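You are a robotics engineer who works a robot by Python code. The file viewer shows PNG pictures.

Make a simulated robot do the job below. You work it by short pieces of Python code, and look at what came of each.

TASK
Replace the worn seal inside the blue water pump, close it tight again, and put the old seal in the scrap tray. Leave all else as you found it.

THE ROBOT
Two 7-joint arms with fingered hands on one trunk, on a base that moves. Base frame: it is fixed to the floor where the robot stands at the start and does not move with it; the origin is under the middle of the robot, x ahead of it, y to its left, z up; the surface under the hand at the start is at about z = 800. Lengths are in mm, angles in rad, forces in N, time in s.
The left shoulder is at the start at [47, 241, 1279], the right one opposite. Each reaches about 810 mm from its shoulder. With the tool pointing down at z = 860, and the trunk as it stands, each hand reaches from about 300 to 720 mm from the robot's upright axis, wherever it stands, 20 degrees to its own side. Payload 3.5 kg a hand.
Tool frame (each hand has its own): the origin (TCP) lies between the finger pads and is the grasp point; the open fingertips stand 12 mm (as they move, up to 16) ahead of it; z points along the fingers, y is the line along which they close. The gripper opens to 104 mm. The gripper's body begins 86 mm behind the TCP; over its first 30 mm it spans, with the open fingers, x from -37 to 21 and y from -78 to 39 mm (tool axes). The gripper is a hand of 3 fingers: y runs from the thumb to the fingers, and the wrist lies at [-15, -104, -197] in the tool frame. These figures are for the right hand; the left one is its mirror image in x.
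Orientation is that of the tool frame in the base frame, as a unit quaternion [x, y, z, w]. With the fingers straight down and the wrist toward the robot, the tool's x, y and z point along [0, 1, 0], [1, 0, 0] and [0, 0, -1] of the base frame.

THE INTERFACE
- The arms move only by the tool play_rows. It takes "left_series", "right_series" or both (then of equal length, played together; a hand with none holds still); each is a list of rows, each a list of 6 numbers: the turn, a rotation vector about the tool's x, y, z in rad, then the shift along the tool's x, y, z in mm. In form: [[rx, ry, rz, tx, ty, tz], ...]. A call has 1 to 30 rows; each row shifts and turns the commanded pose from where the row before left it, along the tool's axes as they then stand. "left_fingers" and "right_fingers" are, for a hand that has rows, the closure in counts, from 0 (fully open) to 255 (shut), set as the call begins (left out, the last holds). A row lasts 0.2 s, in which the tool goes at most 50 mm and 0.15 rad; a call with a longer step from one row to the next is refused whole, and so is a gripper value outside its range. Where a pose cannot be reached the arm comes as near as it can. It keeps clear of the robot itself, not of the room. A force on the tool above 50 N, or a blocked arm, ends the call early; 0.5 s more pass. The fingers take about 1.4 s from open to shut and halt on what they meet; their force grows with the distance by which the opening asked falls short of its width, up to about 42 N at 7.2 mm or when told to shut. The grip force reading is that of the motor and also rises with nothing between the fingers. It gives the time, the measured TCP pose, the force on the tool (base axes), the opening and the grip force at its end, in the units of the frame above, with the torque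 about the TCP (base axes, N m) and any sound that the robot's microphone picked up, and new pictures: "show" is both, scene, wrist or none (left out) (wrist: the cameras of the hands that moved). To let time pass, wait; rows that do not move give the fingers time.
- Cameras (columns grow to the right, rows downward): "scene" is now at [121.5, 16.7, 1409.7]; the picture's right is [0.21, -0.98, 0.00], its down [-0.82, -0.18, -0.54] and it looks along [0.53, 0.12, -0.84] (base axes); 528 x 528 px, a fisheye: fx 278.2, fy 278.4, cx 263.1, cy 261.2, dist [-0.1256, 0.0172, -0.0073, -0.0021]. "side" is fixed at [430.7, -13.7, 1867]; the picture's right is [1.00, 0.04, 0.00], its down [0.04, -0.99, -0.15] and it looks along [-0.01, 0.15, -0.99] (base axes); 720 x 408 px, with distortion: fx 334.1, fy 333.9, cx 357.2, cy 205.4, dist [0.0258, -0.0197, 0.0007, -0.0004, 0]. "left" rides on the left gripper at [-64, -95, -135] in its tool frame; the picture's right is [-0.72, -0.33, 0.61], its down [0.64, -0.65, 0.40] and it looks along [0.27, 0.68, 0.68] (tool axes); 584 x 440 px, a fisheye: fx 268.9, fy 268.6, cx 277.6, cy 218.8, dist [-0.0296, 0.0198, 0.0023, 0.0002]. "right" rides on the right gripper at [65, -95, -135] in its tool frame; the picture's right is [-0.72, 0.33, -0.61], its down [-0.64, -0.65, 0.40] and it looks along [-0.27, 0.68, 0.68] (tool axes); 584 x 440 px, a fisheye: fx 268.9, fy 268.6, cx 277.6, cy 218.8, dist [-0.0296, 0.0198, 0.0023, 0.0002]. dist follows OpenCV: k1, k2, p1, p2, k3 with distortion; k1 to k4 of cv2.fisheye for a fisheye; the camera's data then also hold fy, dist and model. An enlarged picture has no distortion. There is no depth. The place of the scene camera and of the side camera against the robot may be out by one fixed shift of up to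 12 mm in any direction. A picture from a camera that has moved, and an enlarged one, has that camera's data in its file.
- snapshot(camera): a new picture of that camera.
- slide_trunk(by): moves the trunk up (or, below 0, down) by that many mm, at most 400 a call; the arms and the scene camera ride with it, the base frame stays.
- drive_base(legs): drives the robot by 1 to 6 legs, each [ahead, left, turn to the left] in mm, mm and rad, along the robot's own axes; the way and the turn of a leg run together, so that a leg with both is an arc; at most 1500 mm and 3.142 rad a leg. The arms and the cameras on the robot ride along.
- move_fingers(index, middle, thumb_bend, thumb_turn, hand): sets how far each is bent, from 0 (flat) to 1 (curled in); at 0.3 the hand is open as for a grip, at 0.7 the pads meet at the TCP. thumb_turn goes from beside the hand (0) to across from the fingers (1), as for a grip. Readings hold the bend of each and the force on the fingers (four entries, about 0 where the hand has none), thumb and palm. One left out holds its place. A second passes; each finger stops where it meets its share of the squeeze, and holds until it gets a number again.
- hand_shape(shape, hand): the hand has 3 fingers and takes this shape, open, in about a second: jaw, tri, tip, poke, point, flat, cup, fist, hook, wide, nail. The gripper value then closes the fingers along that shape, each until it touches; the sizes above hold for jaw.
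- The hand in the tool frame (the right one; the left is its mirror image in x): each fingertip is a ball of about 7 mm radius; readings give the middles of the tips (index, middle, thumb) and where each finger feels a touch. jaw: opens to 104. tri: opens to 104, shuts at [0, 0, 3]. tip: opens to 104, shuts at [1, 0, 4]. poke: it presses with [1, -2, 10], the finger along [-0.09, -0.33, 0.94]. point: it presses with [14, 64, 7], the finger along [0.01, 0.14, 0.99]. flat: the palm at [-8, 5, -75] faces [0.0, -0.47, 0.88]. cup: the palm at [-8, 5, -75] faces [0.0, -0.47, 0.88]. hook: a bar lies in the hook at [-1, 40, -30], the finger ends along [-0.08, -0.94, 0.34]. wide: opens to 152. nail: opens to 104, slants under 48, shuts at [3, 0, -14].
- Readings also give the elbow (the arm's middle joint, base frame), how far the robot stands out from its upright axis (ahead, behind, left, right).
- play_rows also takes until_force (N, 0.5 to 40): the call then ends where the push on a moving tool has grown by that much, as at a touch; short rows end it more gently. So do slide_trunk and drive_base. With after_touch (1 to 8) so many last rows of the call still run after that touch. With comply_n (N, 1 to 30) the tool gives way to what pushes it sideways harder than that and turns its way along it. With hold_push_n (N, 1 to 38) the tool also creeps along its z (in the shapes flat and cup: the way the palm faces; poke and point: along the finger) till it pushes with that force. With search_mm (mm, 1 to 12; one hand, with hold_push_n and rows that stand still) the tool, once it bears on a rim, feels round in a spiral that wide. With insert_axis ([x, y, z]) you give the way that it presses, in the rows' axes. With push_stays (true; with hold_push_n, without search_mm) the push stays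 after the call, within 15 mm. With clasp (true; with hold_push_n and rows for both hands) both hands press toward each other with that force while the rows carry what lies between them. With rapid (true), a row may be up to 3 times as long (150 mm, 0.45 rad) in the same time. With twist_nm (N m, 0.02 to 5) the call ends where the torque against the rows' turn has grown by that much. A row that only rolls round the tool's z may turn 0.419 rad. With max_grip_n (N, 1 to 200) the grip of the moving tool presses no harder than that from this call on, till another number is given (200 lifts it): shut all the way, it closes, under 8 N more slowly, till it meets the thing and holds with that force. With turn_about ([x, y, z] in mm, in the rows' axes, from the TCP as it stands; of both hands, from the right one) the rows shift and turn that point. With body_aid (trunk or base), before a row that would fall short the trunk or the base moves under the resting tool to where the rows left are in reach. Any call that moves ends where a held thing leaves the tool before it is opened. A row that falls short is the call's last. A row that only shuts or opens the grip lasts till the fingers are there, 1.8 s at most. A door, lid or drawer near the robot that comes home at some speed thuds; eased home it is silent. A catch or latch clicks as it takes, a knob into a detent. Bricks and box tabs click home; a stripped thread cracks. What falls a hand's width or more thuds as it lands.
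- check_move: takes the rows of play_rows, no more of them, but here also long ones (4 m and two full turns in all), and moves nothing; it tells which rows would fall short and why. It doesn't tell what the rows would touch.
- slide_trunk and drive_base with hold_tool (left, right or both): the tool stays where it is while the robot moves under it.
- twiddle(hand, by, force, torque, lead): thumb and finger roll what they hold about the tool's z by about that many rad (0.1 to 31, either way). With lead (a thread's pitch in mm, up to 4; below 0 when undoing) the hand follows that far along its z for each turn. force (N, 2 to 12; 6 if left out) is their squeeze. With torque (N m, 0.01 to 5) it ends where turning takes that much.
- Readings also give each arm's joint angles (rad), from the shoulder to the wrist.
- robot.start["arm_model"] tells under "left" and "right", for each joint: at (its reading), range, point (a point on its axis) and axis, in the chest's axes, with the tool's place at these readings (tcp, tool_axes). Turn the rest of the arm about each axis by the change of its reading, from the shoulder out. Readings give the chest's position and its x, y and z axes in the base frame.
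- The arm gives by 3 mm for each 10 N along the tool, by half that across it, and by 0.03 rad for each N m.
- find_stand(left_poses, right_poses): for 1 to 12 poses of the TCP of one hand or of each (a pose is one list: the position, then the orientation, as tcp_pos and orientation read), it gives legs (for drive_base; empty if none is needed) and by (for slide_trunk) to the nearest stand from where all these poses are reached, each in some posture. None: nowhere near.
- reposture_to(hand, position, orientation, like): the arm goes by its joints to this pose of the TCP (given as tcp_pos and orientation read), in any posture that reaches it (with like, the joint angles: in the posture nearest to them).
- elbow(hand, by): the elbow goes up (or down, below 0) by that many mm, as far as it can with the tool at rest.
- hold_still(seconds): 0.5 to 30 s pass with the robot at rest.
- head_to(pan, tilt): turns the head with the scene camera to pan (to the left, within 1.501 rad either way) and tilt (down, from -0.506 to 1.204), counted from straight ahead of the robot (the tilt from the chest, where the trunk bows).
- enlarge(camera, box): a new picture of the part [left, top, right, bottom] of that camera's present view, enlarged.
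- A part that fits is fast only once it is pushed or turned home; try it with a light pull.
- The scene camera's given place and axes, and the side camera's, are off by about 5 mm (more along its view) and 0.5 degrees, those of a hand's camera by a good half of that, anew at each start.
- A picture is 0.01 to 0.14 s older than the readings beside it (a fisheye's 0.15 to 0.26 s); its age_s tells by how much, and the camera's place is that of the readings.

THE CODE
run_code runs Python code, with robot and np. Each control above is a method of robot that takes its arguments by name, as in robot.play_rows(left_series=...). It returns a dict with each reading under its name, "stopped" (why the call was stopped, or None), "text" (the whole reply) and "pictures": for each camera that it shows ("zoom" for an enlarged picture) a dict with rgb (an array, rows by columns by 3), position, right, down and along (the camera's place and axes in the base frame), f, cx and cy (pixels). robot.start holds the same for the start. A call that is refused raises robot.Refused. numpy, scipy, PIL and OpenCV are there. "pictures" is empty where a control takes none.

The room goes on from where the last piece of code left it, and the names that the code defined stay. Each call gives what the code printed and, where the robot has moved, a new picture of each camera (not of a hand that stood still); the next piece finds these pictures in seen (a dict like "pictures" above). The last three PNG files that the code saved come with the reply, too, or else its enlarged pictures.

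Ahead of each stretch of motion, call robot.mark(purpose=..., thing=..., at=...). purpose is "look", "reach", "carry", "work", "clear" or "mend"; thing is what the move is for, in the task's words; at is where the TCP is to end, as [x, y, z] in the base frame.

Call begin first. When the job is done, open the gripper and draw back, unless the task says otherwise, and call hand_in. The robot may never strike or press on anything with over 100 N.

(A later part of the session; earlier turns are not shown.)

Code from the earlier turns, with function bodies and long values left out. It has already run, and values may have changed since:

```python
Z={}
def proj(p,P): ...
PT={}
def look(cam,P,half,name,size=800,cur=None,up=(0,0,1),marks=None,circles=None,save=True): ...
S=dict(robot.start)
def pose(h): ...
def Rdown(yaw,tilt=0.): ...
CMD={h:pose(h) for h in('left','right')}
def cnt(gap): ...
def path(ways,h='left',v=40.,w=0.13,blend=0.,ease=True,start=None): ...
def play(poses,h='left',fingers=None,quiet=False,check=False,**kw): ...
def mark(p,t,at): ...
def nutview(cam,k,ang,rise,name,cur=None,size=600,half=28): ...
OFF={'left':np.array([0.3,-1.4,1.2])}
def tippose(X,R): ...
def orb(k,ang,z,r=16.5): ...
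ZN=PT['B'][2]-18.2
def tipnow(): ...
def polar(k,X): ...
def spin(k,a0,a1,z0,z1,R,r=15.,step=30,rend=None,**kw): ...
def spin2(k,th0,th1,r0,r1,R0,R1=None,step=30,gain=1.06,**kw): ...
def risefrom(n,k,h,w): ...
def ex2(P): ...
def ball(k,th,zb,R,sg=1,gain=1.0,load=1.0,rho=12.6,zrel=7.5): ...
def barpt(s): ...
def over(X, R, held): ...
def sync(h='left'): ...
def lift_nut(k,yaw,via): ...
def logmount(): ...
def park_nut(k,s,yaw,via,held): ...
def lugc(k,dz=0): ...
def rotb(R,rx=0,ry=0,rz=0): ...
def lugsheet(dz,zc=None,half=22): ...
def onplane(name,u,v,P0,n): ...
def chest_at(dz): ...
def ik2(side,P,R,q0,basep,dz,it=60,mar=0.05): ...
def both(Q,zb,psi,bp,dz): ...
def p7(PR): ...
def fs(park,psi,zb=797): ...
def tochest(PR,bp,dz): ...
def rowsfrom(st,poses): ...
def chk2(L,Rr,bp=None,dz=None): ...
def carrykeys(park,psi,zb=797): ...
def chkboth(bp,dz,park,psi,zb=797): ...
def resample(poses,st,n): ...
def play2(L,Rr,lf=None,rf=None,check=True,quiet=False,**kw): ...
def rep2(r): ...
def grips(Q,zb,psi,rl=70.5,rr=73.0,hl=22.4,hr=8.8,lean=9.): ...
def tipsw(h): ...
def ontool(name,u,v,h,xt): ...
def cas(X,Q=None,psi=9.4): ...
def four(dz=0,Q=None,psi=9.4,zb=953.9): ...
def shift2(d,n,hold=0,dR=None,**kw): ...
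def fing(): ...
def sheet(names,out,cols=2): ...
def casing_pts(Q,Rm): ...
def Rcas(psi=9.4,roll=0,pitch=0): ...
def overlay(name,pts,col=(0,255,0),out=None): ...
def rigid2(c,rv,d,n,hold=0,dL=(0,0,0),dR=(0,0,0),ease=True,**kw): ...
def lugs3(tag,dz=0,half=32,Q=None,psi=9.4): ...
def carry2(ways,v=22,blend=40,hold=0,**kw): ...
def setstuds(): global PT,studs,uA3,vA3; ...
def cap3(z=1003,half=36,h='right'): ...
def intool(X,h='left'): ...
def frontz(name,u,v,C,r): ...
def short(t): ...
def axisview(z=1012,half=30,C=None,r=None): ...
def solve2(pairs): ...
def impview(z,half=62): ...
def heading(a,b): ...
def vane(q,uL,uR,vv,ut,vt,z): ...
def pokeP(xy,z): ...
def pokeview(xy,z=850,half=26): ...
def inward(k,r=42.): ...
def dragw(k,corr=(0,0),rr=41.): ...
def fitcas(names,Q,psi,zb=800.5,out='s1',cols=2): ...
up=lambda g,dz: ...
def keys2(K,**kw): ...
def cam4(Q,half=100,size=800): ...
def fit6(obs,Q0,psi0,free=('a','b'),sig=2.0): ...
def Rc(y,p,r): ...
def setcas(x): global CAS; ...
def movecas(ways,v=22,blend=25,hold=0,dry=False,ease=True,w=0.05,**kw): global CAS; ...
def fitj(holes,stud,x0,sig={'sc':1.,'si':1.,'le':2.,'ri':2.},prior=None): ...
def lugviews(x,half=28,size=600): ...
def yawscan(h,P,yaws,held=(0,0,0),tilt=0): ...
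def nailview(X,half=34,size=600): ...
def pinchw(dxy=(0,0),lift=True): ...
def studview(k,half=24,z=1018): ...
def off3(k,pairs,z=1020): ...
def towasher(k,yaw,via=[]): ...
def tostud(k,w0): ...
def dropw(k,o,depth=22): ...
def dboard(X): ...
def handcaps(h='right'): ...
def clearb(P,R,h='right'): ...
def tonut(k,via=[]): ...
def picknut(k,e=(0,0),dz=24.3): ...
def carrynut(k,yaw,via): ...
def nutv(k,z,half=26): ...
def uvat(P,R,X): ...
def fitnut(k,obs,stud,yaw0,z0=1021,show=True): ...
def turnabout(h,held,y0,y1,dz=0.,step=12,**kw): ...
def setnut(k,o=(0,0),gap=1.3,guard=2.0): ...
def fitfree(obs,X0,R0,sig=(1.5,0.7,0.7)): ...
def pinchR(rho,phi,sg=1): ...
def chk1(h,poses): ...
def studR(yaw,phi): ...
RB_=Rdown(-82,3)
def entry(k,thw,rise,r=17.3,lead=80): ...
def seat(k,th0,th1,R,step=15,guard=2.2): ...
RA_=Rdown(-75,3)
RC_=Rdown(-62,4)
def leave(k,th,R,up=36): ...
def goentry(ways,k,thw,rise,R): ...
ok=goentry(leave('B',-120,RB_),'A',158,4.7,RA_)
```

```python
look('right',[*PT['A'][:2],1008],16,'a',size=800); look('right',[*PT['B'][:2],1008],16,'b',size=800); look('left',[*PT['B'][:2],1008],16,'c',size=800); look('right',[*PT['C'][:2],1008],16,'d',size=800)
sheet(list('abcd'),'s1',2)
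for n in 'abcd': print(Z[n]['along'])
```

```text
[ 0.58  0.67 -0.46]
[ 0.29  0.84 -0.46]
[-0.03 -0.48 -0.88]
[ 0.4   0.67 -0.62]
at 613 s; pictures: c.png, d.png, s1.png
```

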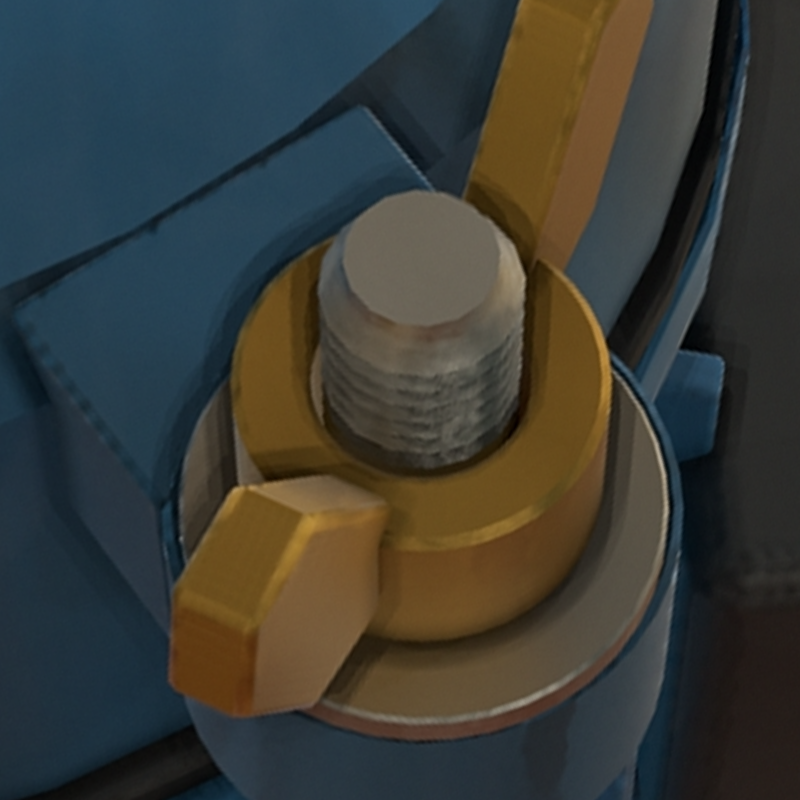

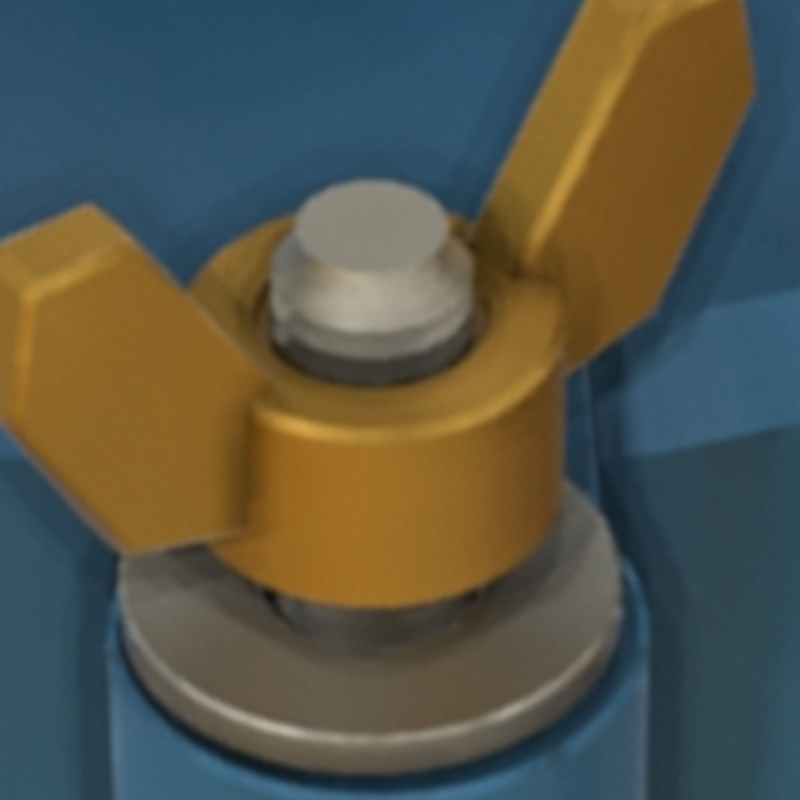

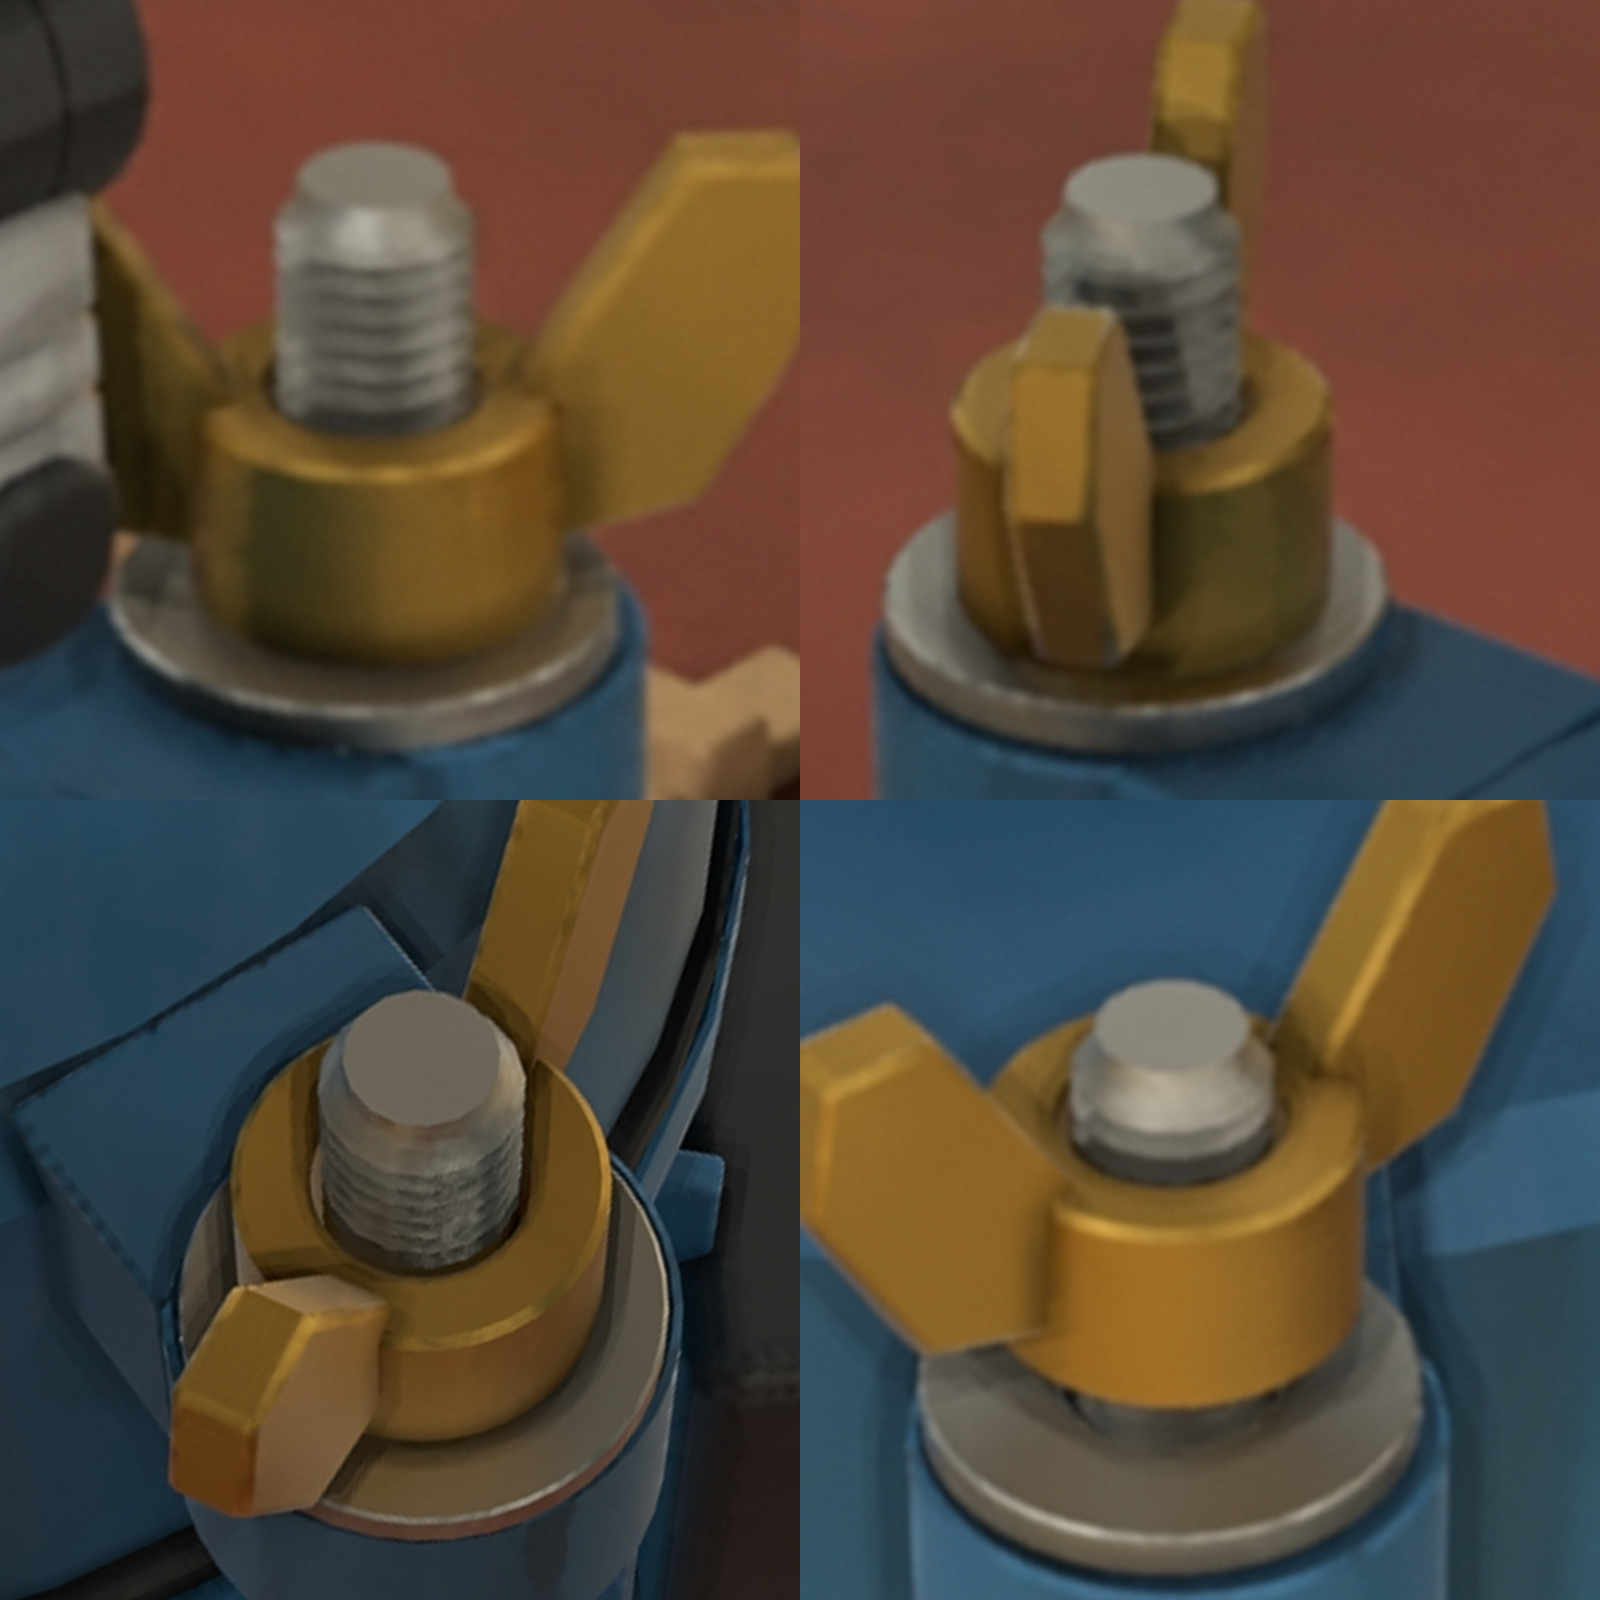

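```python
th=-1302
for i in range(3):
    r=spin2('A',th,th-22,0,0,RA_,step=11,gain=1.0); th-=22
    if r.get('stopped') or S['left_finger forces'][0]>4.5: break
print(th)
nutview('right','A',th+12,0,'a'); nutview('scene','A',th+12,0,'b'); nutview('left','A',th+12,0,'c'); sheet(list('abc'),'s1',3)
```

```text
t=613.5 stop=None P=[ 394.1  232.2 1011.3] yaw=-76.0 z=[ -1.33   4.27 -99.9 ] F=[-5.4, 1.4, 0.0] T=[0.02, -0.07, -0.3] gap=95.8 grip=0.1 ff=[4.7, 0.0, 0.0, 0.0, 0.0, 0.0]
    left joints allow a turn about the tool's z of: [1.396, -0.349]
    left_touch [[-9.6, 62.7, -9.0], None, None]
   tip [-14.3, 58.9, 1.1] (np.float64(21.3), np.float64(148.3), np.float64(1007.6))
-1324
at 614 s; pictures: scene, left, side, b.png, c.png, s1.png
```

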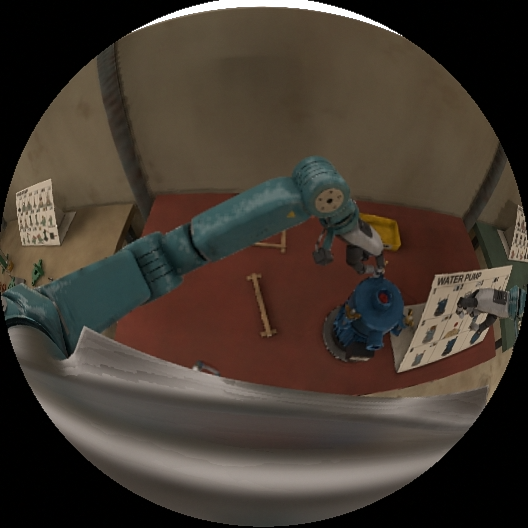

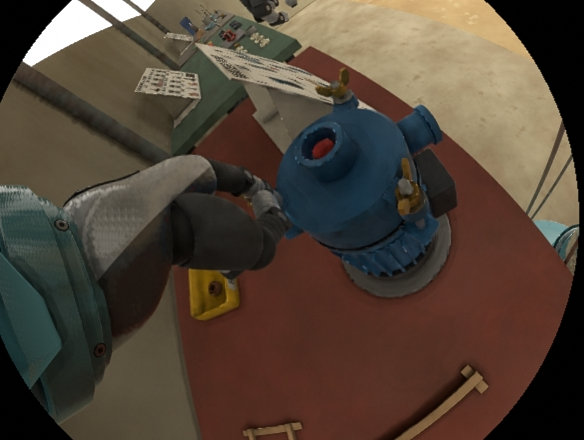

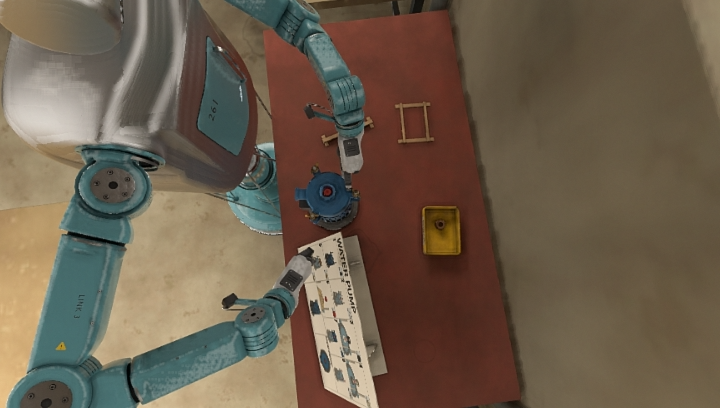

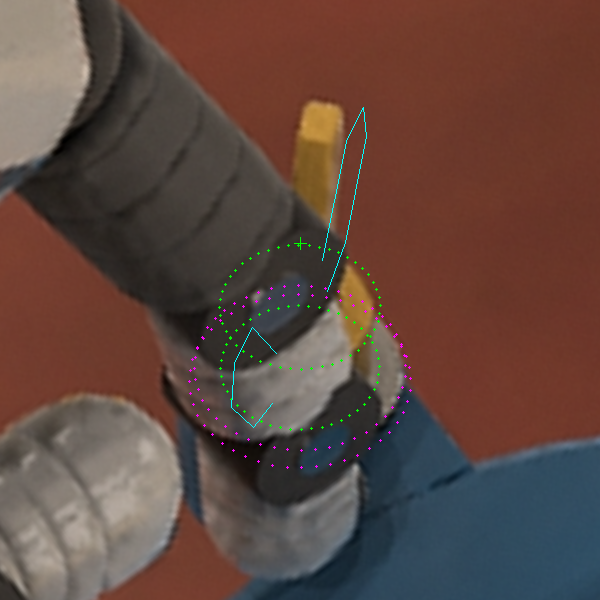

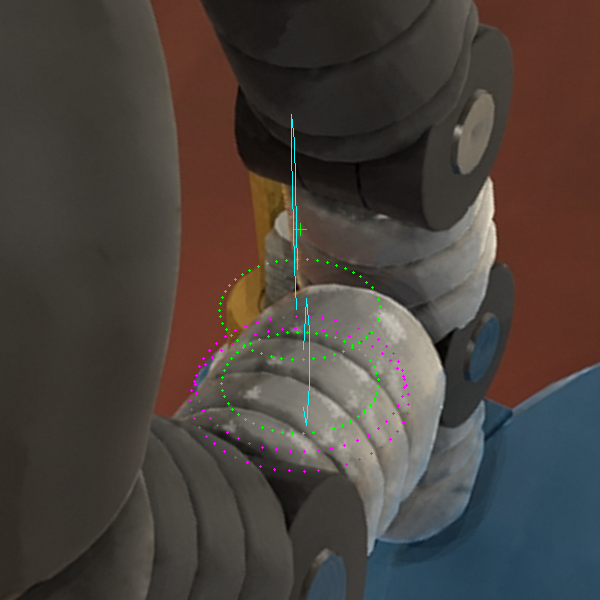

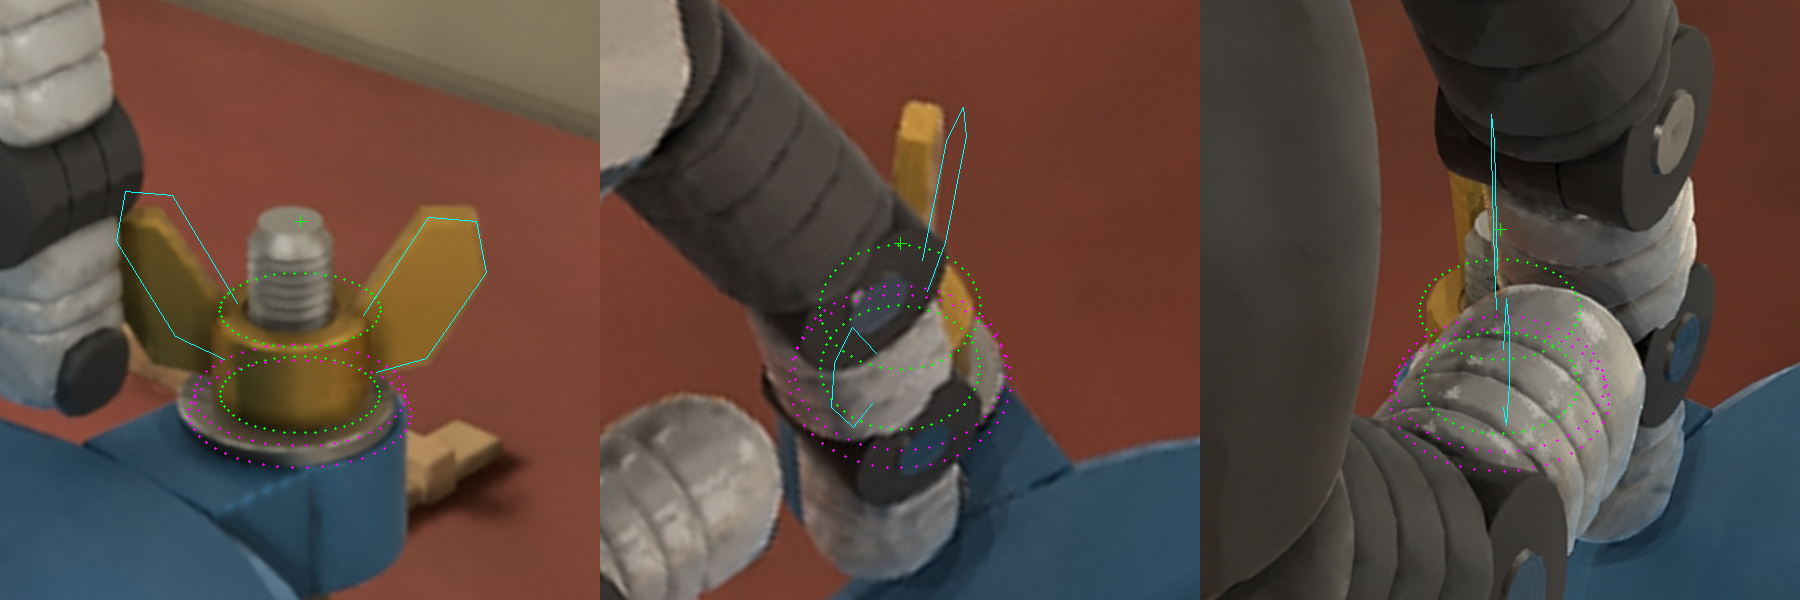

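```python
OFF['left']=np.array([0.2,-1.6,2.4])
a=np.radians(172); X=np.array([PT['A'][0]+25*np.cos(a),PT['A'][1]+25*np.sin(a),ZN+12])
E=entry('C',188,4.9); print(clearb(*tippose(E,RC_),'left'),clearb(*tippose(E+[0,0,42],RC_),'left'),clearb(*tippose(ball('C',-60,ZN,RC_,-1),RC_),'left'))
print(chk1('left',[tippose(ball('C',t,ZN+3,RC_,-1),RC_) for t in range(180,-200,-30)]))
ok=goentry([tippose(X,RA_),tippose(X+[0,0,42],RA_)],'C',188,4.9,RC_)
if ok:
    mark('work','wing nut',CMD['left'][0])
    r=spin2('C',188+45,188-700,4.9,2.5,RC_,step=25.5,gain=1.04)
    print(pose('left')[0]-CMD['left'][0],OFF['left'])
nutview('right','C',-512,2.5,'a'); nutview('scene','C',-512,2.5,'b'); nutview('left','C',-512,2.5,'c'); sheet(list('abc'),'s1',3)
```

```text
[129, 149, 144, 88, 161, 226] [138, 158, 158, 111, 182, 244] [131, 150, 143, 85, 160, 221]
: row 1, 2, 3, 4, 5, 6, 7, 8, 9, 10, 11, 12, 13 (row 1: the arm would meet the robot's body; short by 71.0 mm and 0.122 rad; another posture of the arm reaches the last pose;
11 : row 6, 7, 8, 9 (row 6: the arm would meet the robot's body; short by 12.0 mm and 0.017 rad; another posture of the arm reaches the last pose; with body_aid the robot looks 
Traceback (most recent call last):
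  File "code230", line 5, in <module>
    ok=goentry([tippose(X,RA_),tippose(X+[0,0,42],RA_)],'C',188,4.9,RC_)
  File "code226", line 7, in goentry
    ps=[ways[0]]+path(w,'left',v=26,w=0.1,blend=12,start=ways[0]); c=chk1('left',ps); print(len(ps),c); assert c=='OK'
                                                                                                               ^^^^^^^
AssertionError
at 614 s; pictures: scene, side
```

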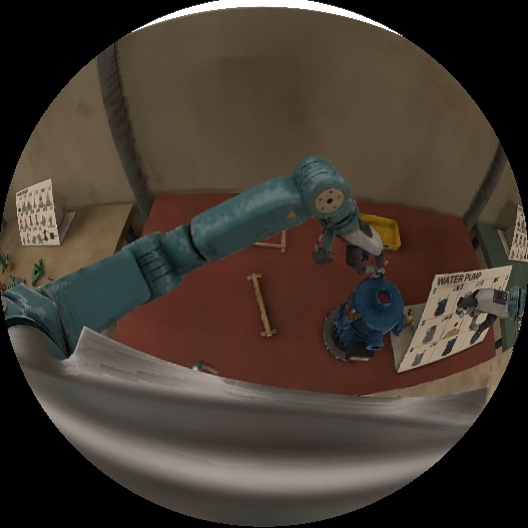

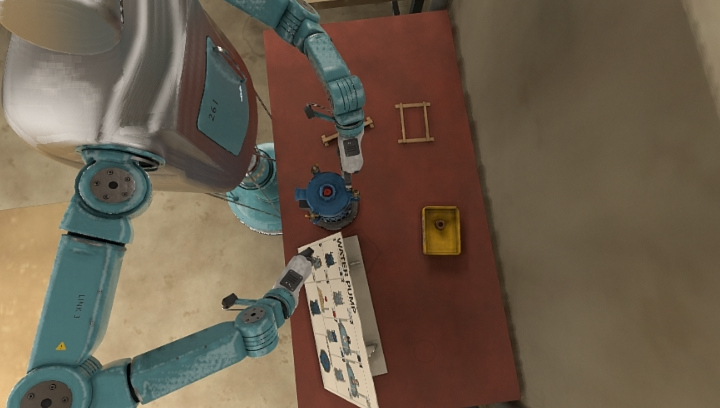

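```python
def planC(yaw,tilt=3):
    R=Rdown(yaw,tilt); E=entry('C',188,4.9)
    w0=tippose(X,RA_); w=[tippose(X+[0,0,42],RA_),tippose(E+[0,0,42],R),tippose(E,R)]
    ps=[w0]+path(w,'left',v=26,w=0.1,blend=12,start=w0)
    ps+=[tippose(ball('C',t,ZN+3,R,-1,1.04),R) for t in range(230,-200,-30)]
    return chk1('left',ps[:30])
for y in(-66,-70,-75,-80,-85,-90,-100): print(y,planC(y))
print(S['left_joints'] if 'left_joints' in S else [k for k in S])
```

```text
-66 : row 6, 7, 8, 9 (row 6: the arm would meet the robot's body; short by 3.0 mm and 0.0 rad; another posture of the arm reaches the last pose; with body_aid the robot looks for
-70 : row 7, 8, 9 (row 7: the arm would meet the robot's body; short by 19.0 mm and 0.017 rad; another posture of the arm reaches the last pose; with body_aid the robot looks for
-75 : row 8, 9 (row 8: the arm would meet the robot's body; short by 24.0 mm and 0.0 rad; another posture of the arm reaches the last pose; with body_aid the robot looks for a pl
-80 OK
-85 OK
-90 OK
-100 OK
['stopped', 'text', 'time_s', 'left_tcp_pos', 'left_orientation', 'left_ft_force', 'left_ft_torque', 'left_finger_gap', 'left_finger_force', 'left_shape', 'left_bend', 'left_finger forces', 'left_fingertips', 'left_joint angles', 'left_elbow', 'right_tcp_pos', 'right_orientation', 'right_ft_force', 'right_ft_torque', 'right_finger_gap', 'right_finger_force', 'right_shape', 'right_bend', 'right_finger forces', 'right_fingertips', 'right_joint angles', 'right_elbow', 'trunk travel left (down, up)', 'robot x, y, heading', 'stands out', 'chest position', 'chest axes', 'head pan, tilt', 'pictures', 'arm_model', "left joints allow a turn about the tool's z of", 'left_mean force', 'left_touch', 'right_mean force', 'stopped in row 4 (left hand)', 'stopped in row 6 (left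 hand)', "right joints allow a turn about the tool's z of", 'taken', 'right_touch', 'stopped in row 2 (left hand)', 'stopped in row 9 (left hand)', 'heard', 'stopped in row 7 (left hand)', 'stopped in row 17 (left hand)', 'stopped in row 12 (left hand)', 'stopped in row 14 (left hand)', 'stopped in row 11 (right hand)', 'stopped in row 6 (right hand)', 'stopped in row 7 (right hand)', 'stopped in row 13 (left hand)', 'stopped in row 3 (left hand)']
at 614 s; pictures: scene, side
```

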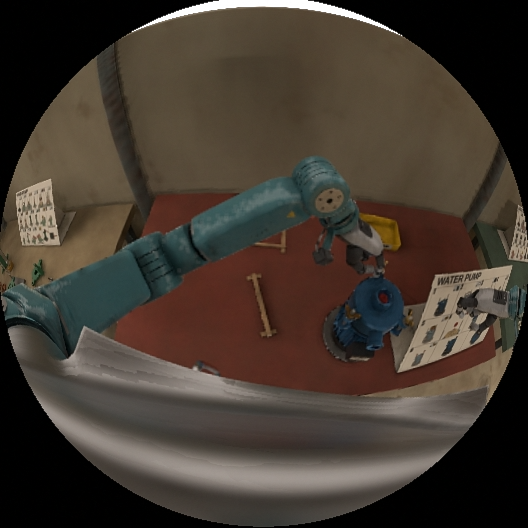

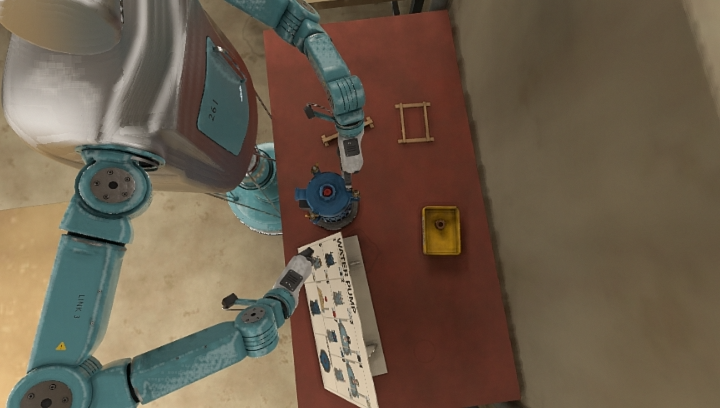

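```python
RC_=Rdown(-86,3.5)
ok=goentry([tippose(X,RA_),tippose(X+[0,0,42],RA_)],'C',188,4.9,RC_)
if ok:
    mark('work','wing nut',CMD['left'][0])
    r=spin2('C',188+45,188-700,4.9,2.5,RC_,step=25.5,gain=1.04)
    print(pose('left')[0]-CMD['left'][0],OFF['left'])
nutview('right','C',-512,2.5,'a'); nutview('scene','C',-512,2.5,'b'); nutview('left','C',-512,2.5,'c'); sheet(list('abc'),'s1',3)
```

```text
11 OK
t=616.1 stop=None P=[ 311.2  140.8 1015.7] yaw=-86.0 z=[  0.     5.6  -99.84] F=[0.5, 0.4, -0.3] T=[-0.02, -0.04, -0.02] gap=95.8 grip=0.0 ff=[0.0, 0.0, 0.0, 0.0, 0.0, 0.0]
    left joints allow a turn about the tool's z of: [1.047, 0.0]
meas-cmd [-0.57 -2.41  2.23] OFF [ 0.2 -1.6  2.4] (np.float64(17.5), np.float64(262.4), np.float64(1012.3)) [ 302.38   78.13 1011.64]
t=622.6 stop=None P=[ 306.4  148.3 1014. ] yaw=-85.9 z=[ -0.01   5.8  -99.83] F=[2.5, -1.4, -0.2] T=[0.01, 0.02, 0.17] gap=0.1 grip=0.0 ff=[2.6, 0.0, 0.0, 0.0, 0.0, 0.0]
    left joints allow a turn about the tool's z of: [1.047, 0.0]
    left_touch [[-17.5, 60.1, -10.7], None, None]
   tip [-13.9, 67.8, -1.2] (np.float64(16.7), np.float64(250.5), np.float64(1011.2))
[ 1.43 -2.16  2.84] [-0.19 -2.    2.31]
at 623 s; pictures: scene, left, side, b.png, c.png, s1.png
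```

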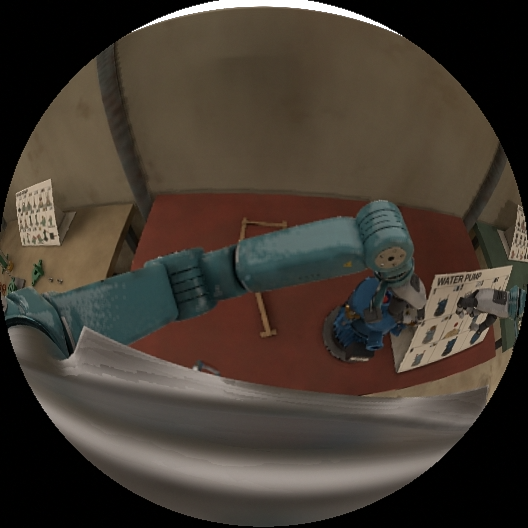

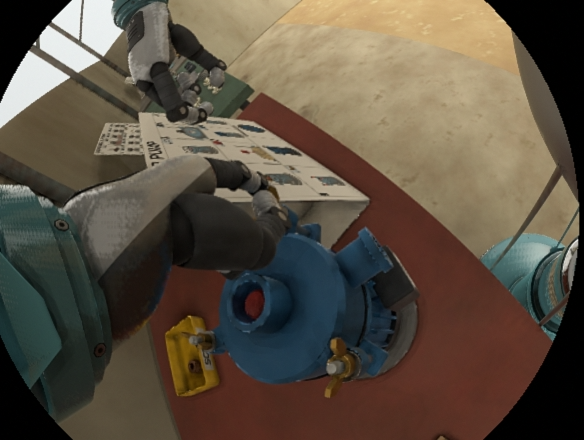

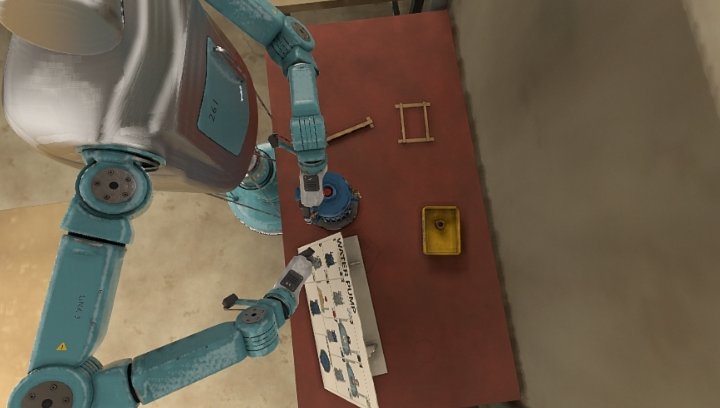

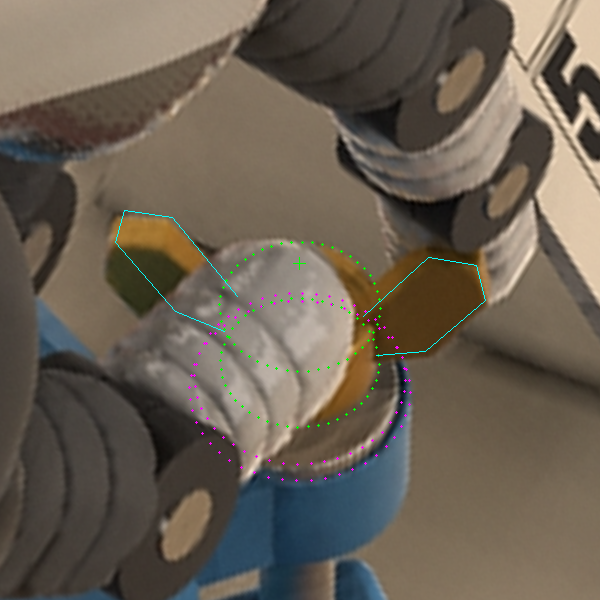

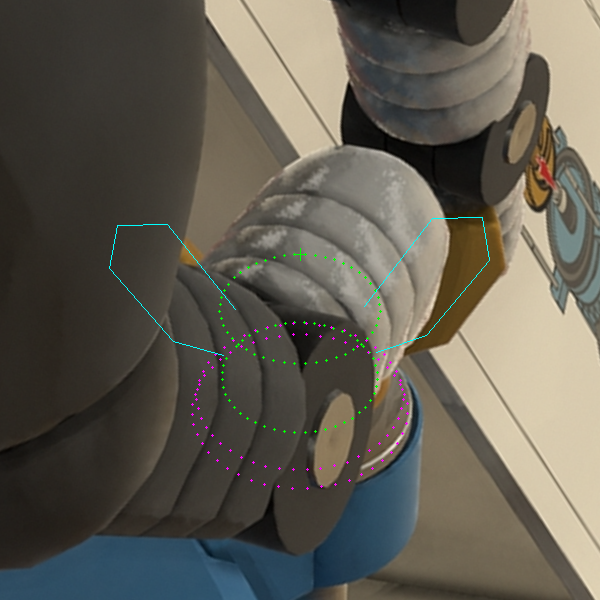

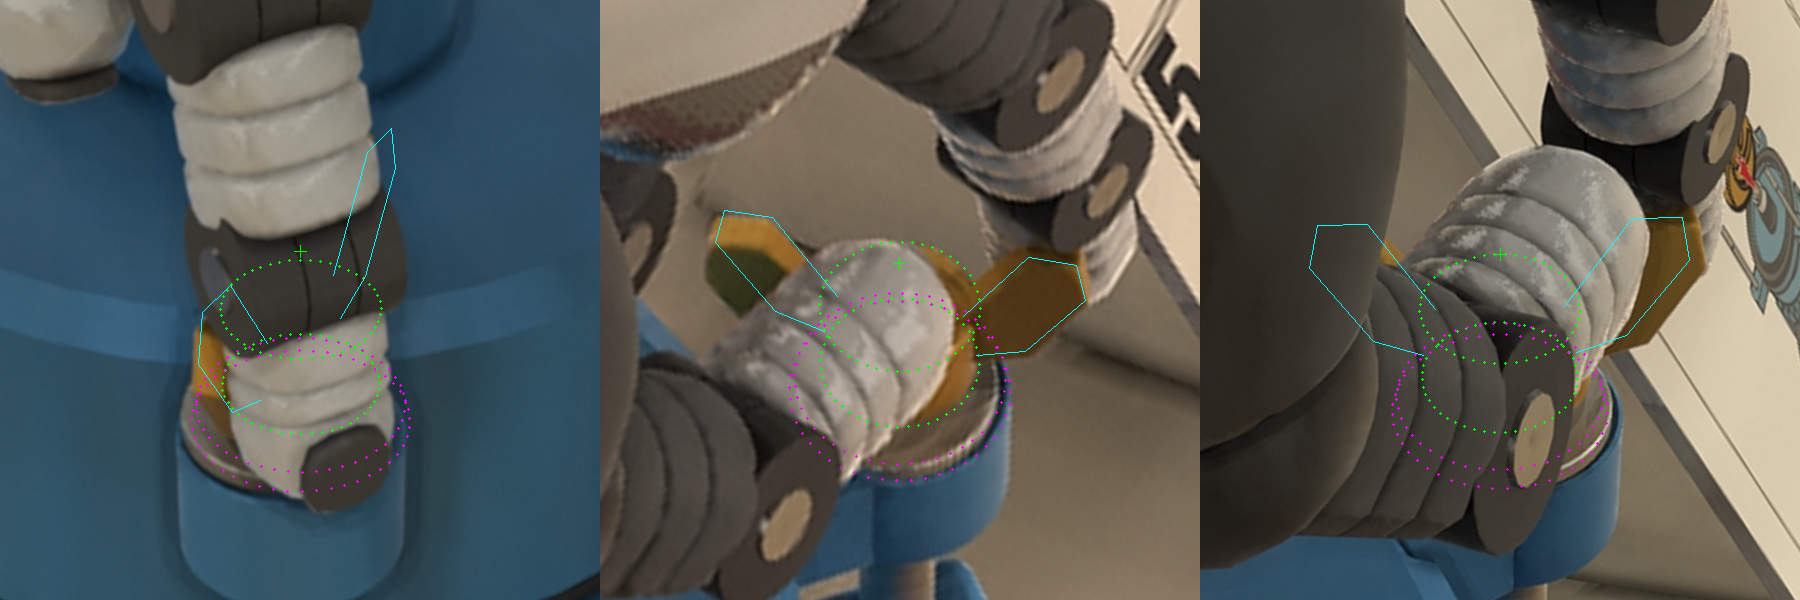

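```python
r=spin2('C',-512,-1150,2.5,0.3,RC_,step=25.5,gain=1.04)
print(pose('left')[0]-CMD['left'][0],OFF['left'])
nutview('right','C',-1145,0.3,'a'); nutview('scene','C',-1145,0.3,'b'); sheet(list('ab'),'s1',2)
look('right',[*PT['C'][:2],1008],16,'d',size=800); print(Z['d']['along'])
```

```text
t=628.7 stop=None P=[ 324.4  150.4 1014. ] yaw=-86.1 z=[ -0.2    5.99 -99.82] F=[1.8, 2.1, -0.8] T=[0.06, -0.01, 0.09] gap=0.1 grip=0.0 ff=[2.2, 0.0, 0.0, 0.0, 0.1, 0.1]
    left joints allow a turn about the tool's z of: [1.047, 0.0]
    left_touch [[-16.4, 69.5, -2.1], None, None]
   tip [-11.5, 64.0, -0.7] (np.float64(17.2), np.float64(326.2), np.float64(1010.8))
[ 0.33 -0.59  3.34] [-0.19 -2.    2.31]
[ 0.4   0.67 -0.62]
at 629 s; pictures: scene, left, side, b.png, s1.png, d.png
```

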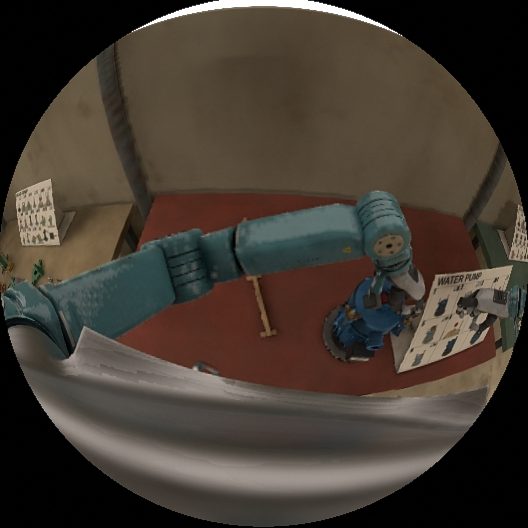

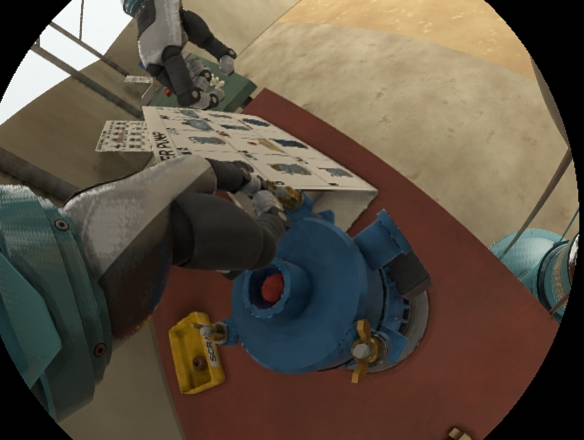

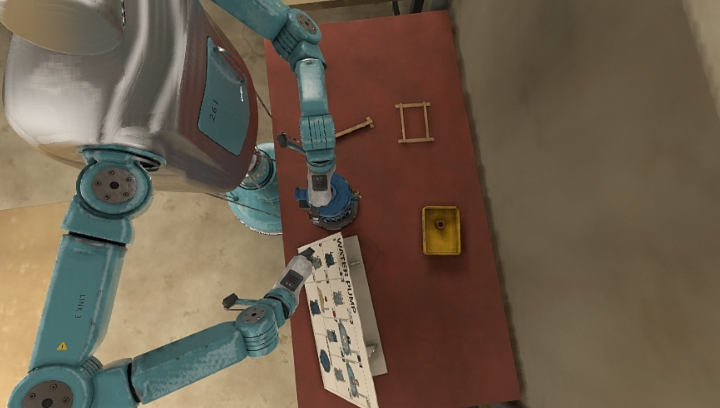

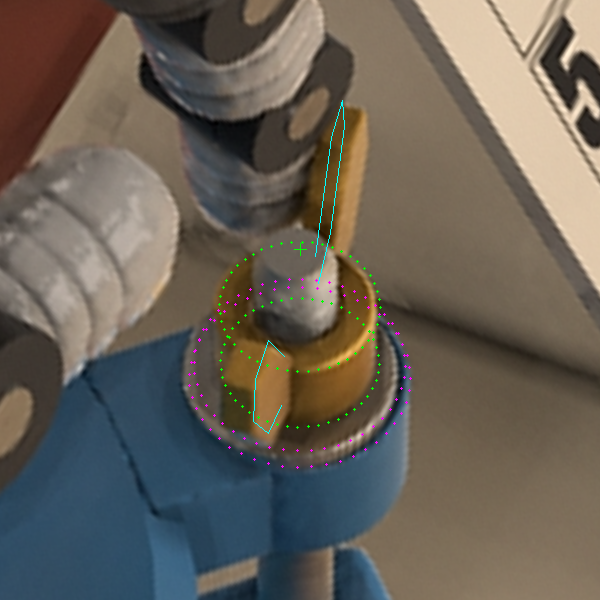

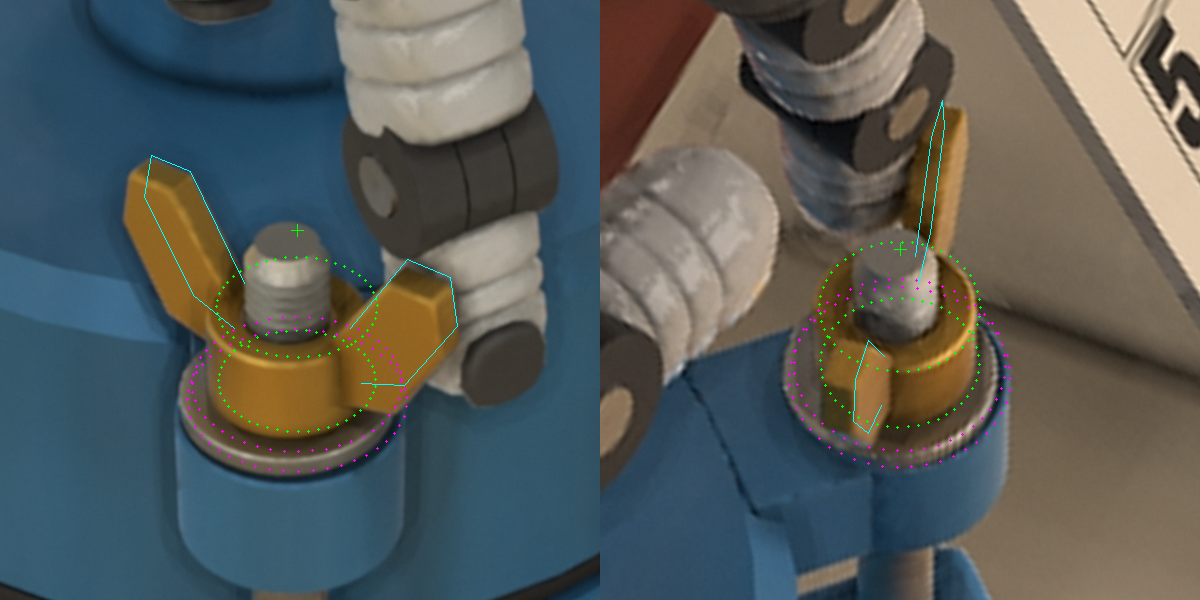

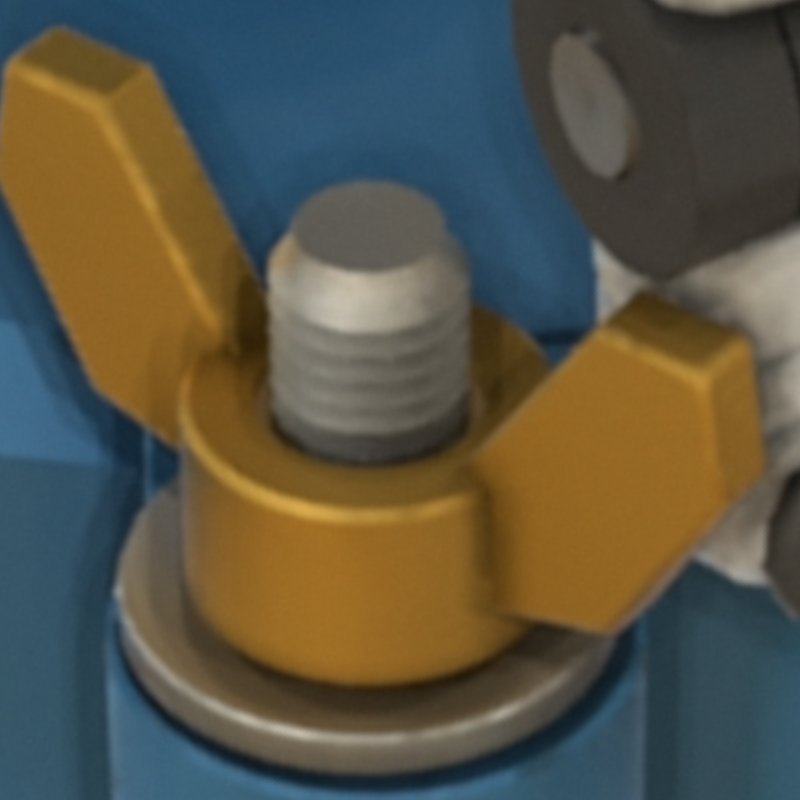

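```python
from scipy.optimize import brentq
def prot(k,ytop,yedge):
    q=look('right',[*PT[k][:2],1008],16,'tmp',size=800,save=False); d=q['position']-PT[k]; d[2]=0; d/=np.linalg.norm(d)
    y0=proj(q,PT[k])[1]
    return brentq(lambda h:proj(q,PT[k]+d*7.2-[0,0,h])[1]-y0-(yedge-ytop),0,15)
print(prot('A',177,475),prot('B',188,487),prot('C',226,435),prot('C',225,515))
```

```text
9.508761001917119 9.546460410603807 4.7070277266407174 8.771392051765583
at 629 s; pictures: 2135_zoom.png, 2137_zoom.png, 2139_zoom.png
```

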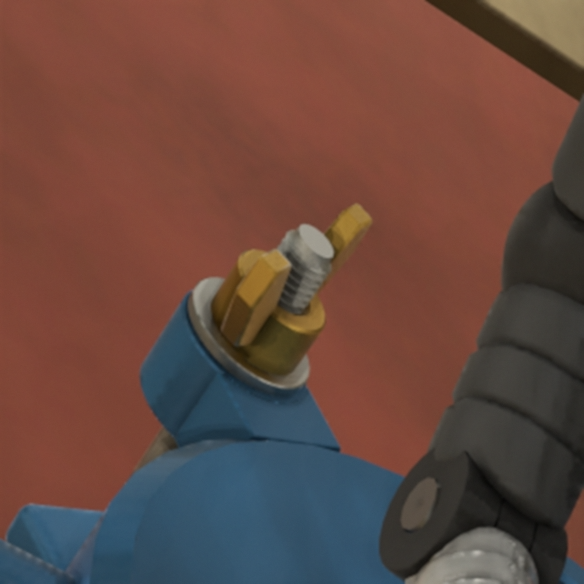

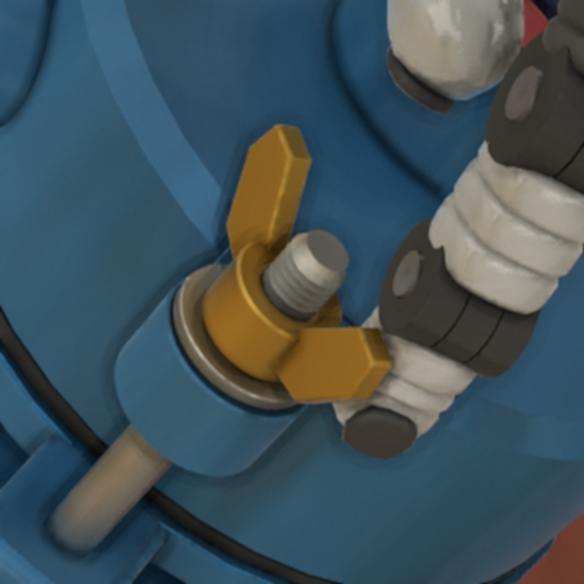

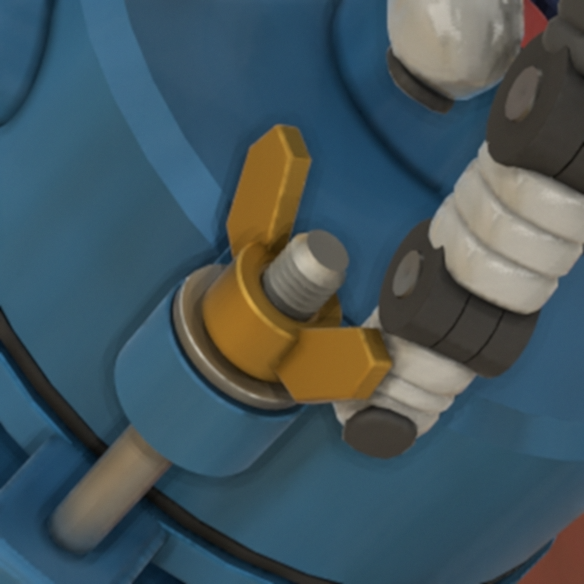

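```python
r=spin2('C',-1150,-1330,0.3,0,RC_,step=22.5,gain=1.04); th=-1330
for i in range(4):
    pp=polar('C',tipnow())
    if r.get('stopped') or S['left_finger forces'][0]>3.7 or pp[0]>19.5: break
    r=spin2('C',th,th-18,0,0,RC_,step=9,gain=1.0); th-=18
print(th)
nutview('right','C',th+5,0,'a'); nutview('scene','C',th+5,0,'b'); sheet(list('ab'),'s1',2)
look('right',[*PT['C'][:2],1008],16,'d',size=800)
```

```text
t=631.4 stop=None P=[ 300.6  169.2 1012.8] yaw=-86.6 z=[ -0.17   5.8  -99.83] F=[-1.5, -1.1, -0.8] T=[0.0, -0.06, -0.11] gap=0.1 grip=0.1 ff=[1.8, 0.0, 0.0, 0.1, 0.1, 0.0]
    left joints allow a turn about the tool's z of: [1.222, 0.0]
    left_touch [[-8.9, 59.3, -8.8], None, None]
   tip [-15.1, 61.0, -0.3] (np.float64(18.3), np.float64(138.8), np.float64(1009.5))
t=632.3 stop=None P=[ 303.5  172.3 1012.5] yaw=-86.4 z=[ -0.19   6.19 -99.81] F=[-2.0, -1.0, 0.0] T=[0.05, 0.0, -0.1] gap=96.0 grip=0.1 ff=[2.1, 0.0, 0.1, 0.0, 0.0, 0.0]
    left joints allow a turn about the tool's z of: [1.222, 0.0]
    left_touch [[-8.1, 60.9, -7.6], None, None]
   tip [-14.6, 61.6, 0.1] (np.float64(17.9), np.float64(125.0), np.float64(1008.6))
t=633.3 stop=None P=[ 307.6  172.6 1012.2] yaw=-86.6 z=[ -0.37   5.79 -99.83] F=[-2.7, -0.4, 0.5] T=[0.02, -0.01, -0.14] gap=0.0 grip=0.1 ff=[2.1, 0.1, 0.0, 0.0, 0.0, 0.0]
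    left joints allow a turn about the tool's z of: [1.222, -0.175]
    left_touch [[-8.6, 61.7, -6.8], None, None]
   tip [-14.5, 63.4, 1.3] (np.float64(14.5), np.float64(114.7), np.float64(1007.2))
t=634.0 stop=None P=[ 312.8  172.9 1013.3] yaw=-86.7 z=[ -0.17   6.   -99.82] F=[-3.9, 0.0, 0.1] T=[0.01, 0.02, -0.22] gap=0.0 grip=0.0 ff=[2.9, 0.1, 0.0, 0.0, 0.0, 0.0]
    left joints allow a turn about the tool's z of: [1.222, -0.175]
    left_touch [[-10.0, 66.7, -4.9], None, None]
   tip [-13.9, 63.0, 0.8] (np.float64(14.0), np.float64(91.7), np.float64(1008.7))
t=634.7 stop=None P=[ 316.1  172.5 1012.7] yaw=-86.9 z=[ -0.37   6.19 -99.81] F=[-3.8, 0.6, -0.7] T=[-0.01, 0.02, -0.33] gap=0.0 grip=0.2 ff=[4.1, 0.1, 0.0, 0.0, 0.1, 0.0]
    left joints allow a turn about the tool's z of: [1.222, -0.175]
    left_touch [[-12.5, 69.2, -3.4], None, None]
   tip [-15.5, 62.1, 0.3] (np.float64(14.4), np.float64(86.1), np.float64(1008.6))
-1402
at 635 s; pictures: scene, left, side, b.png, s1.png, d.png
```

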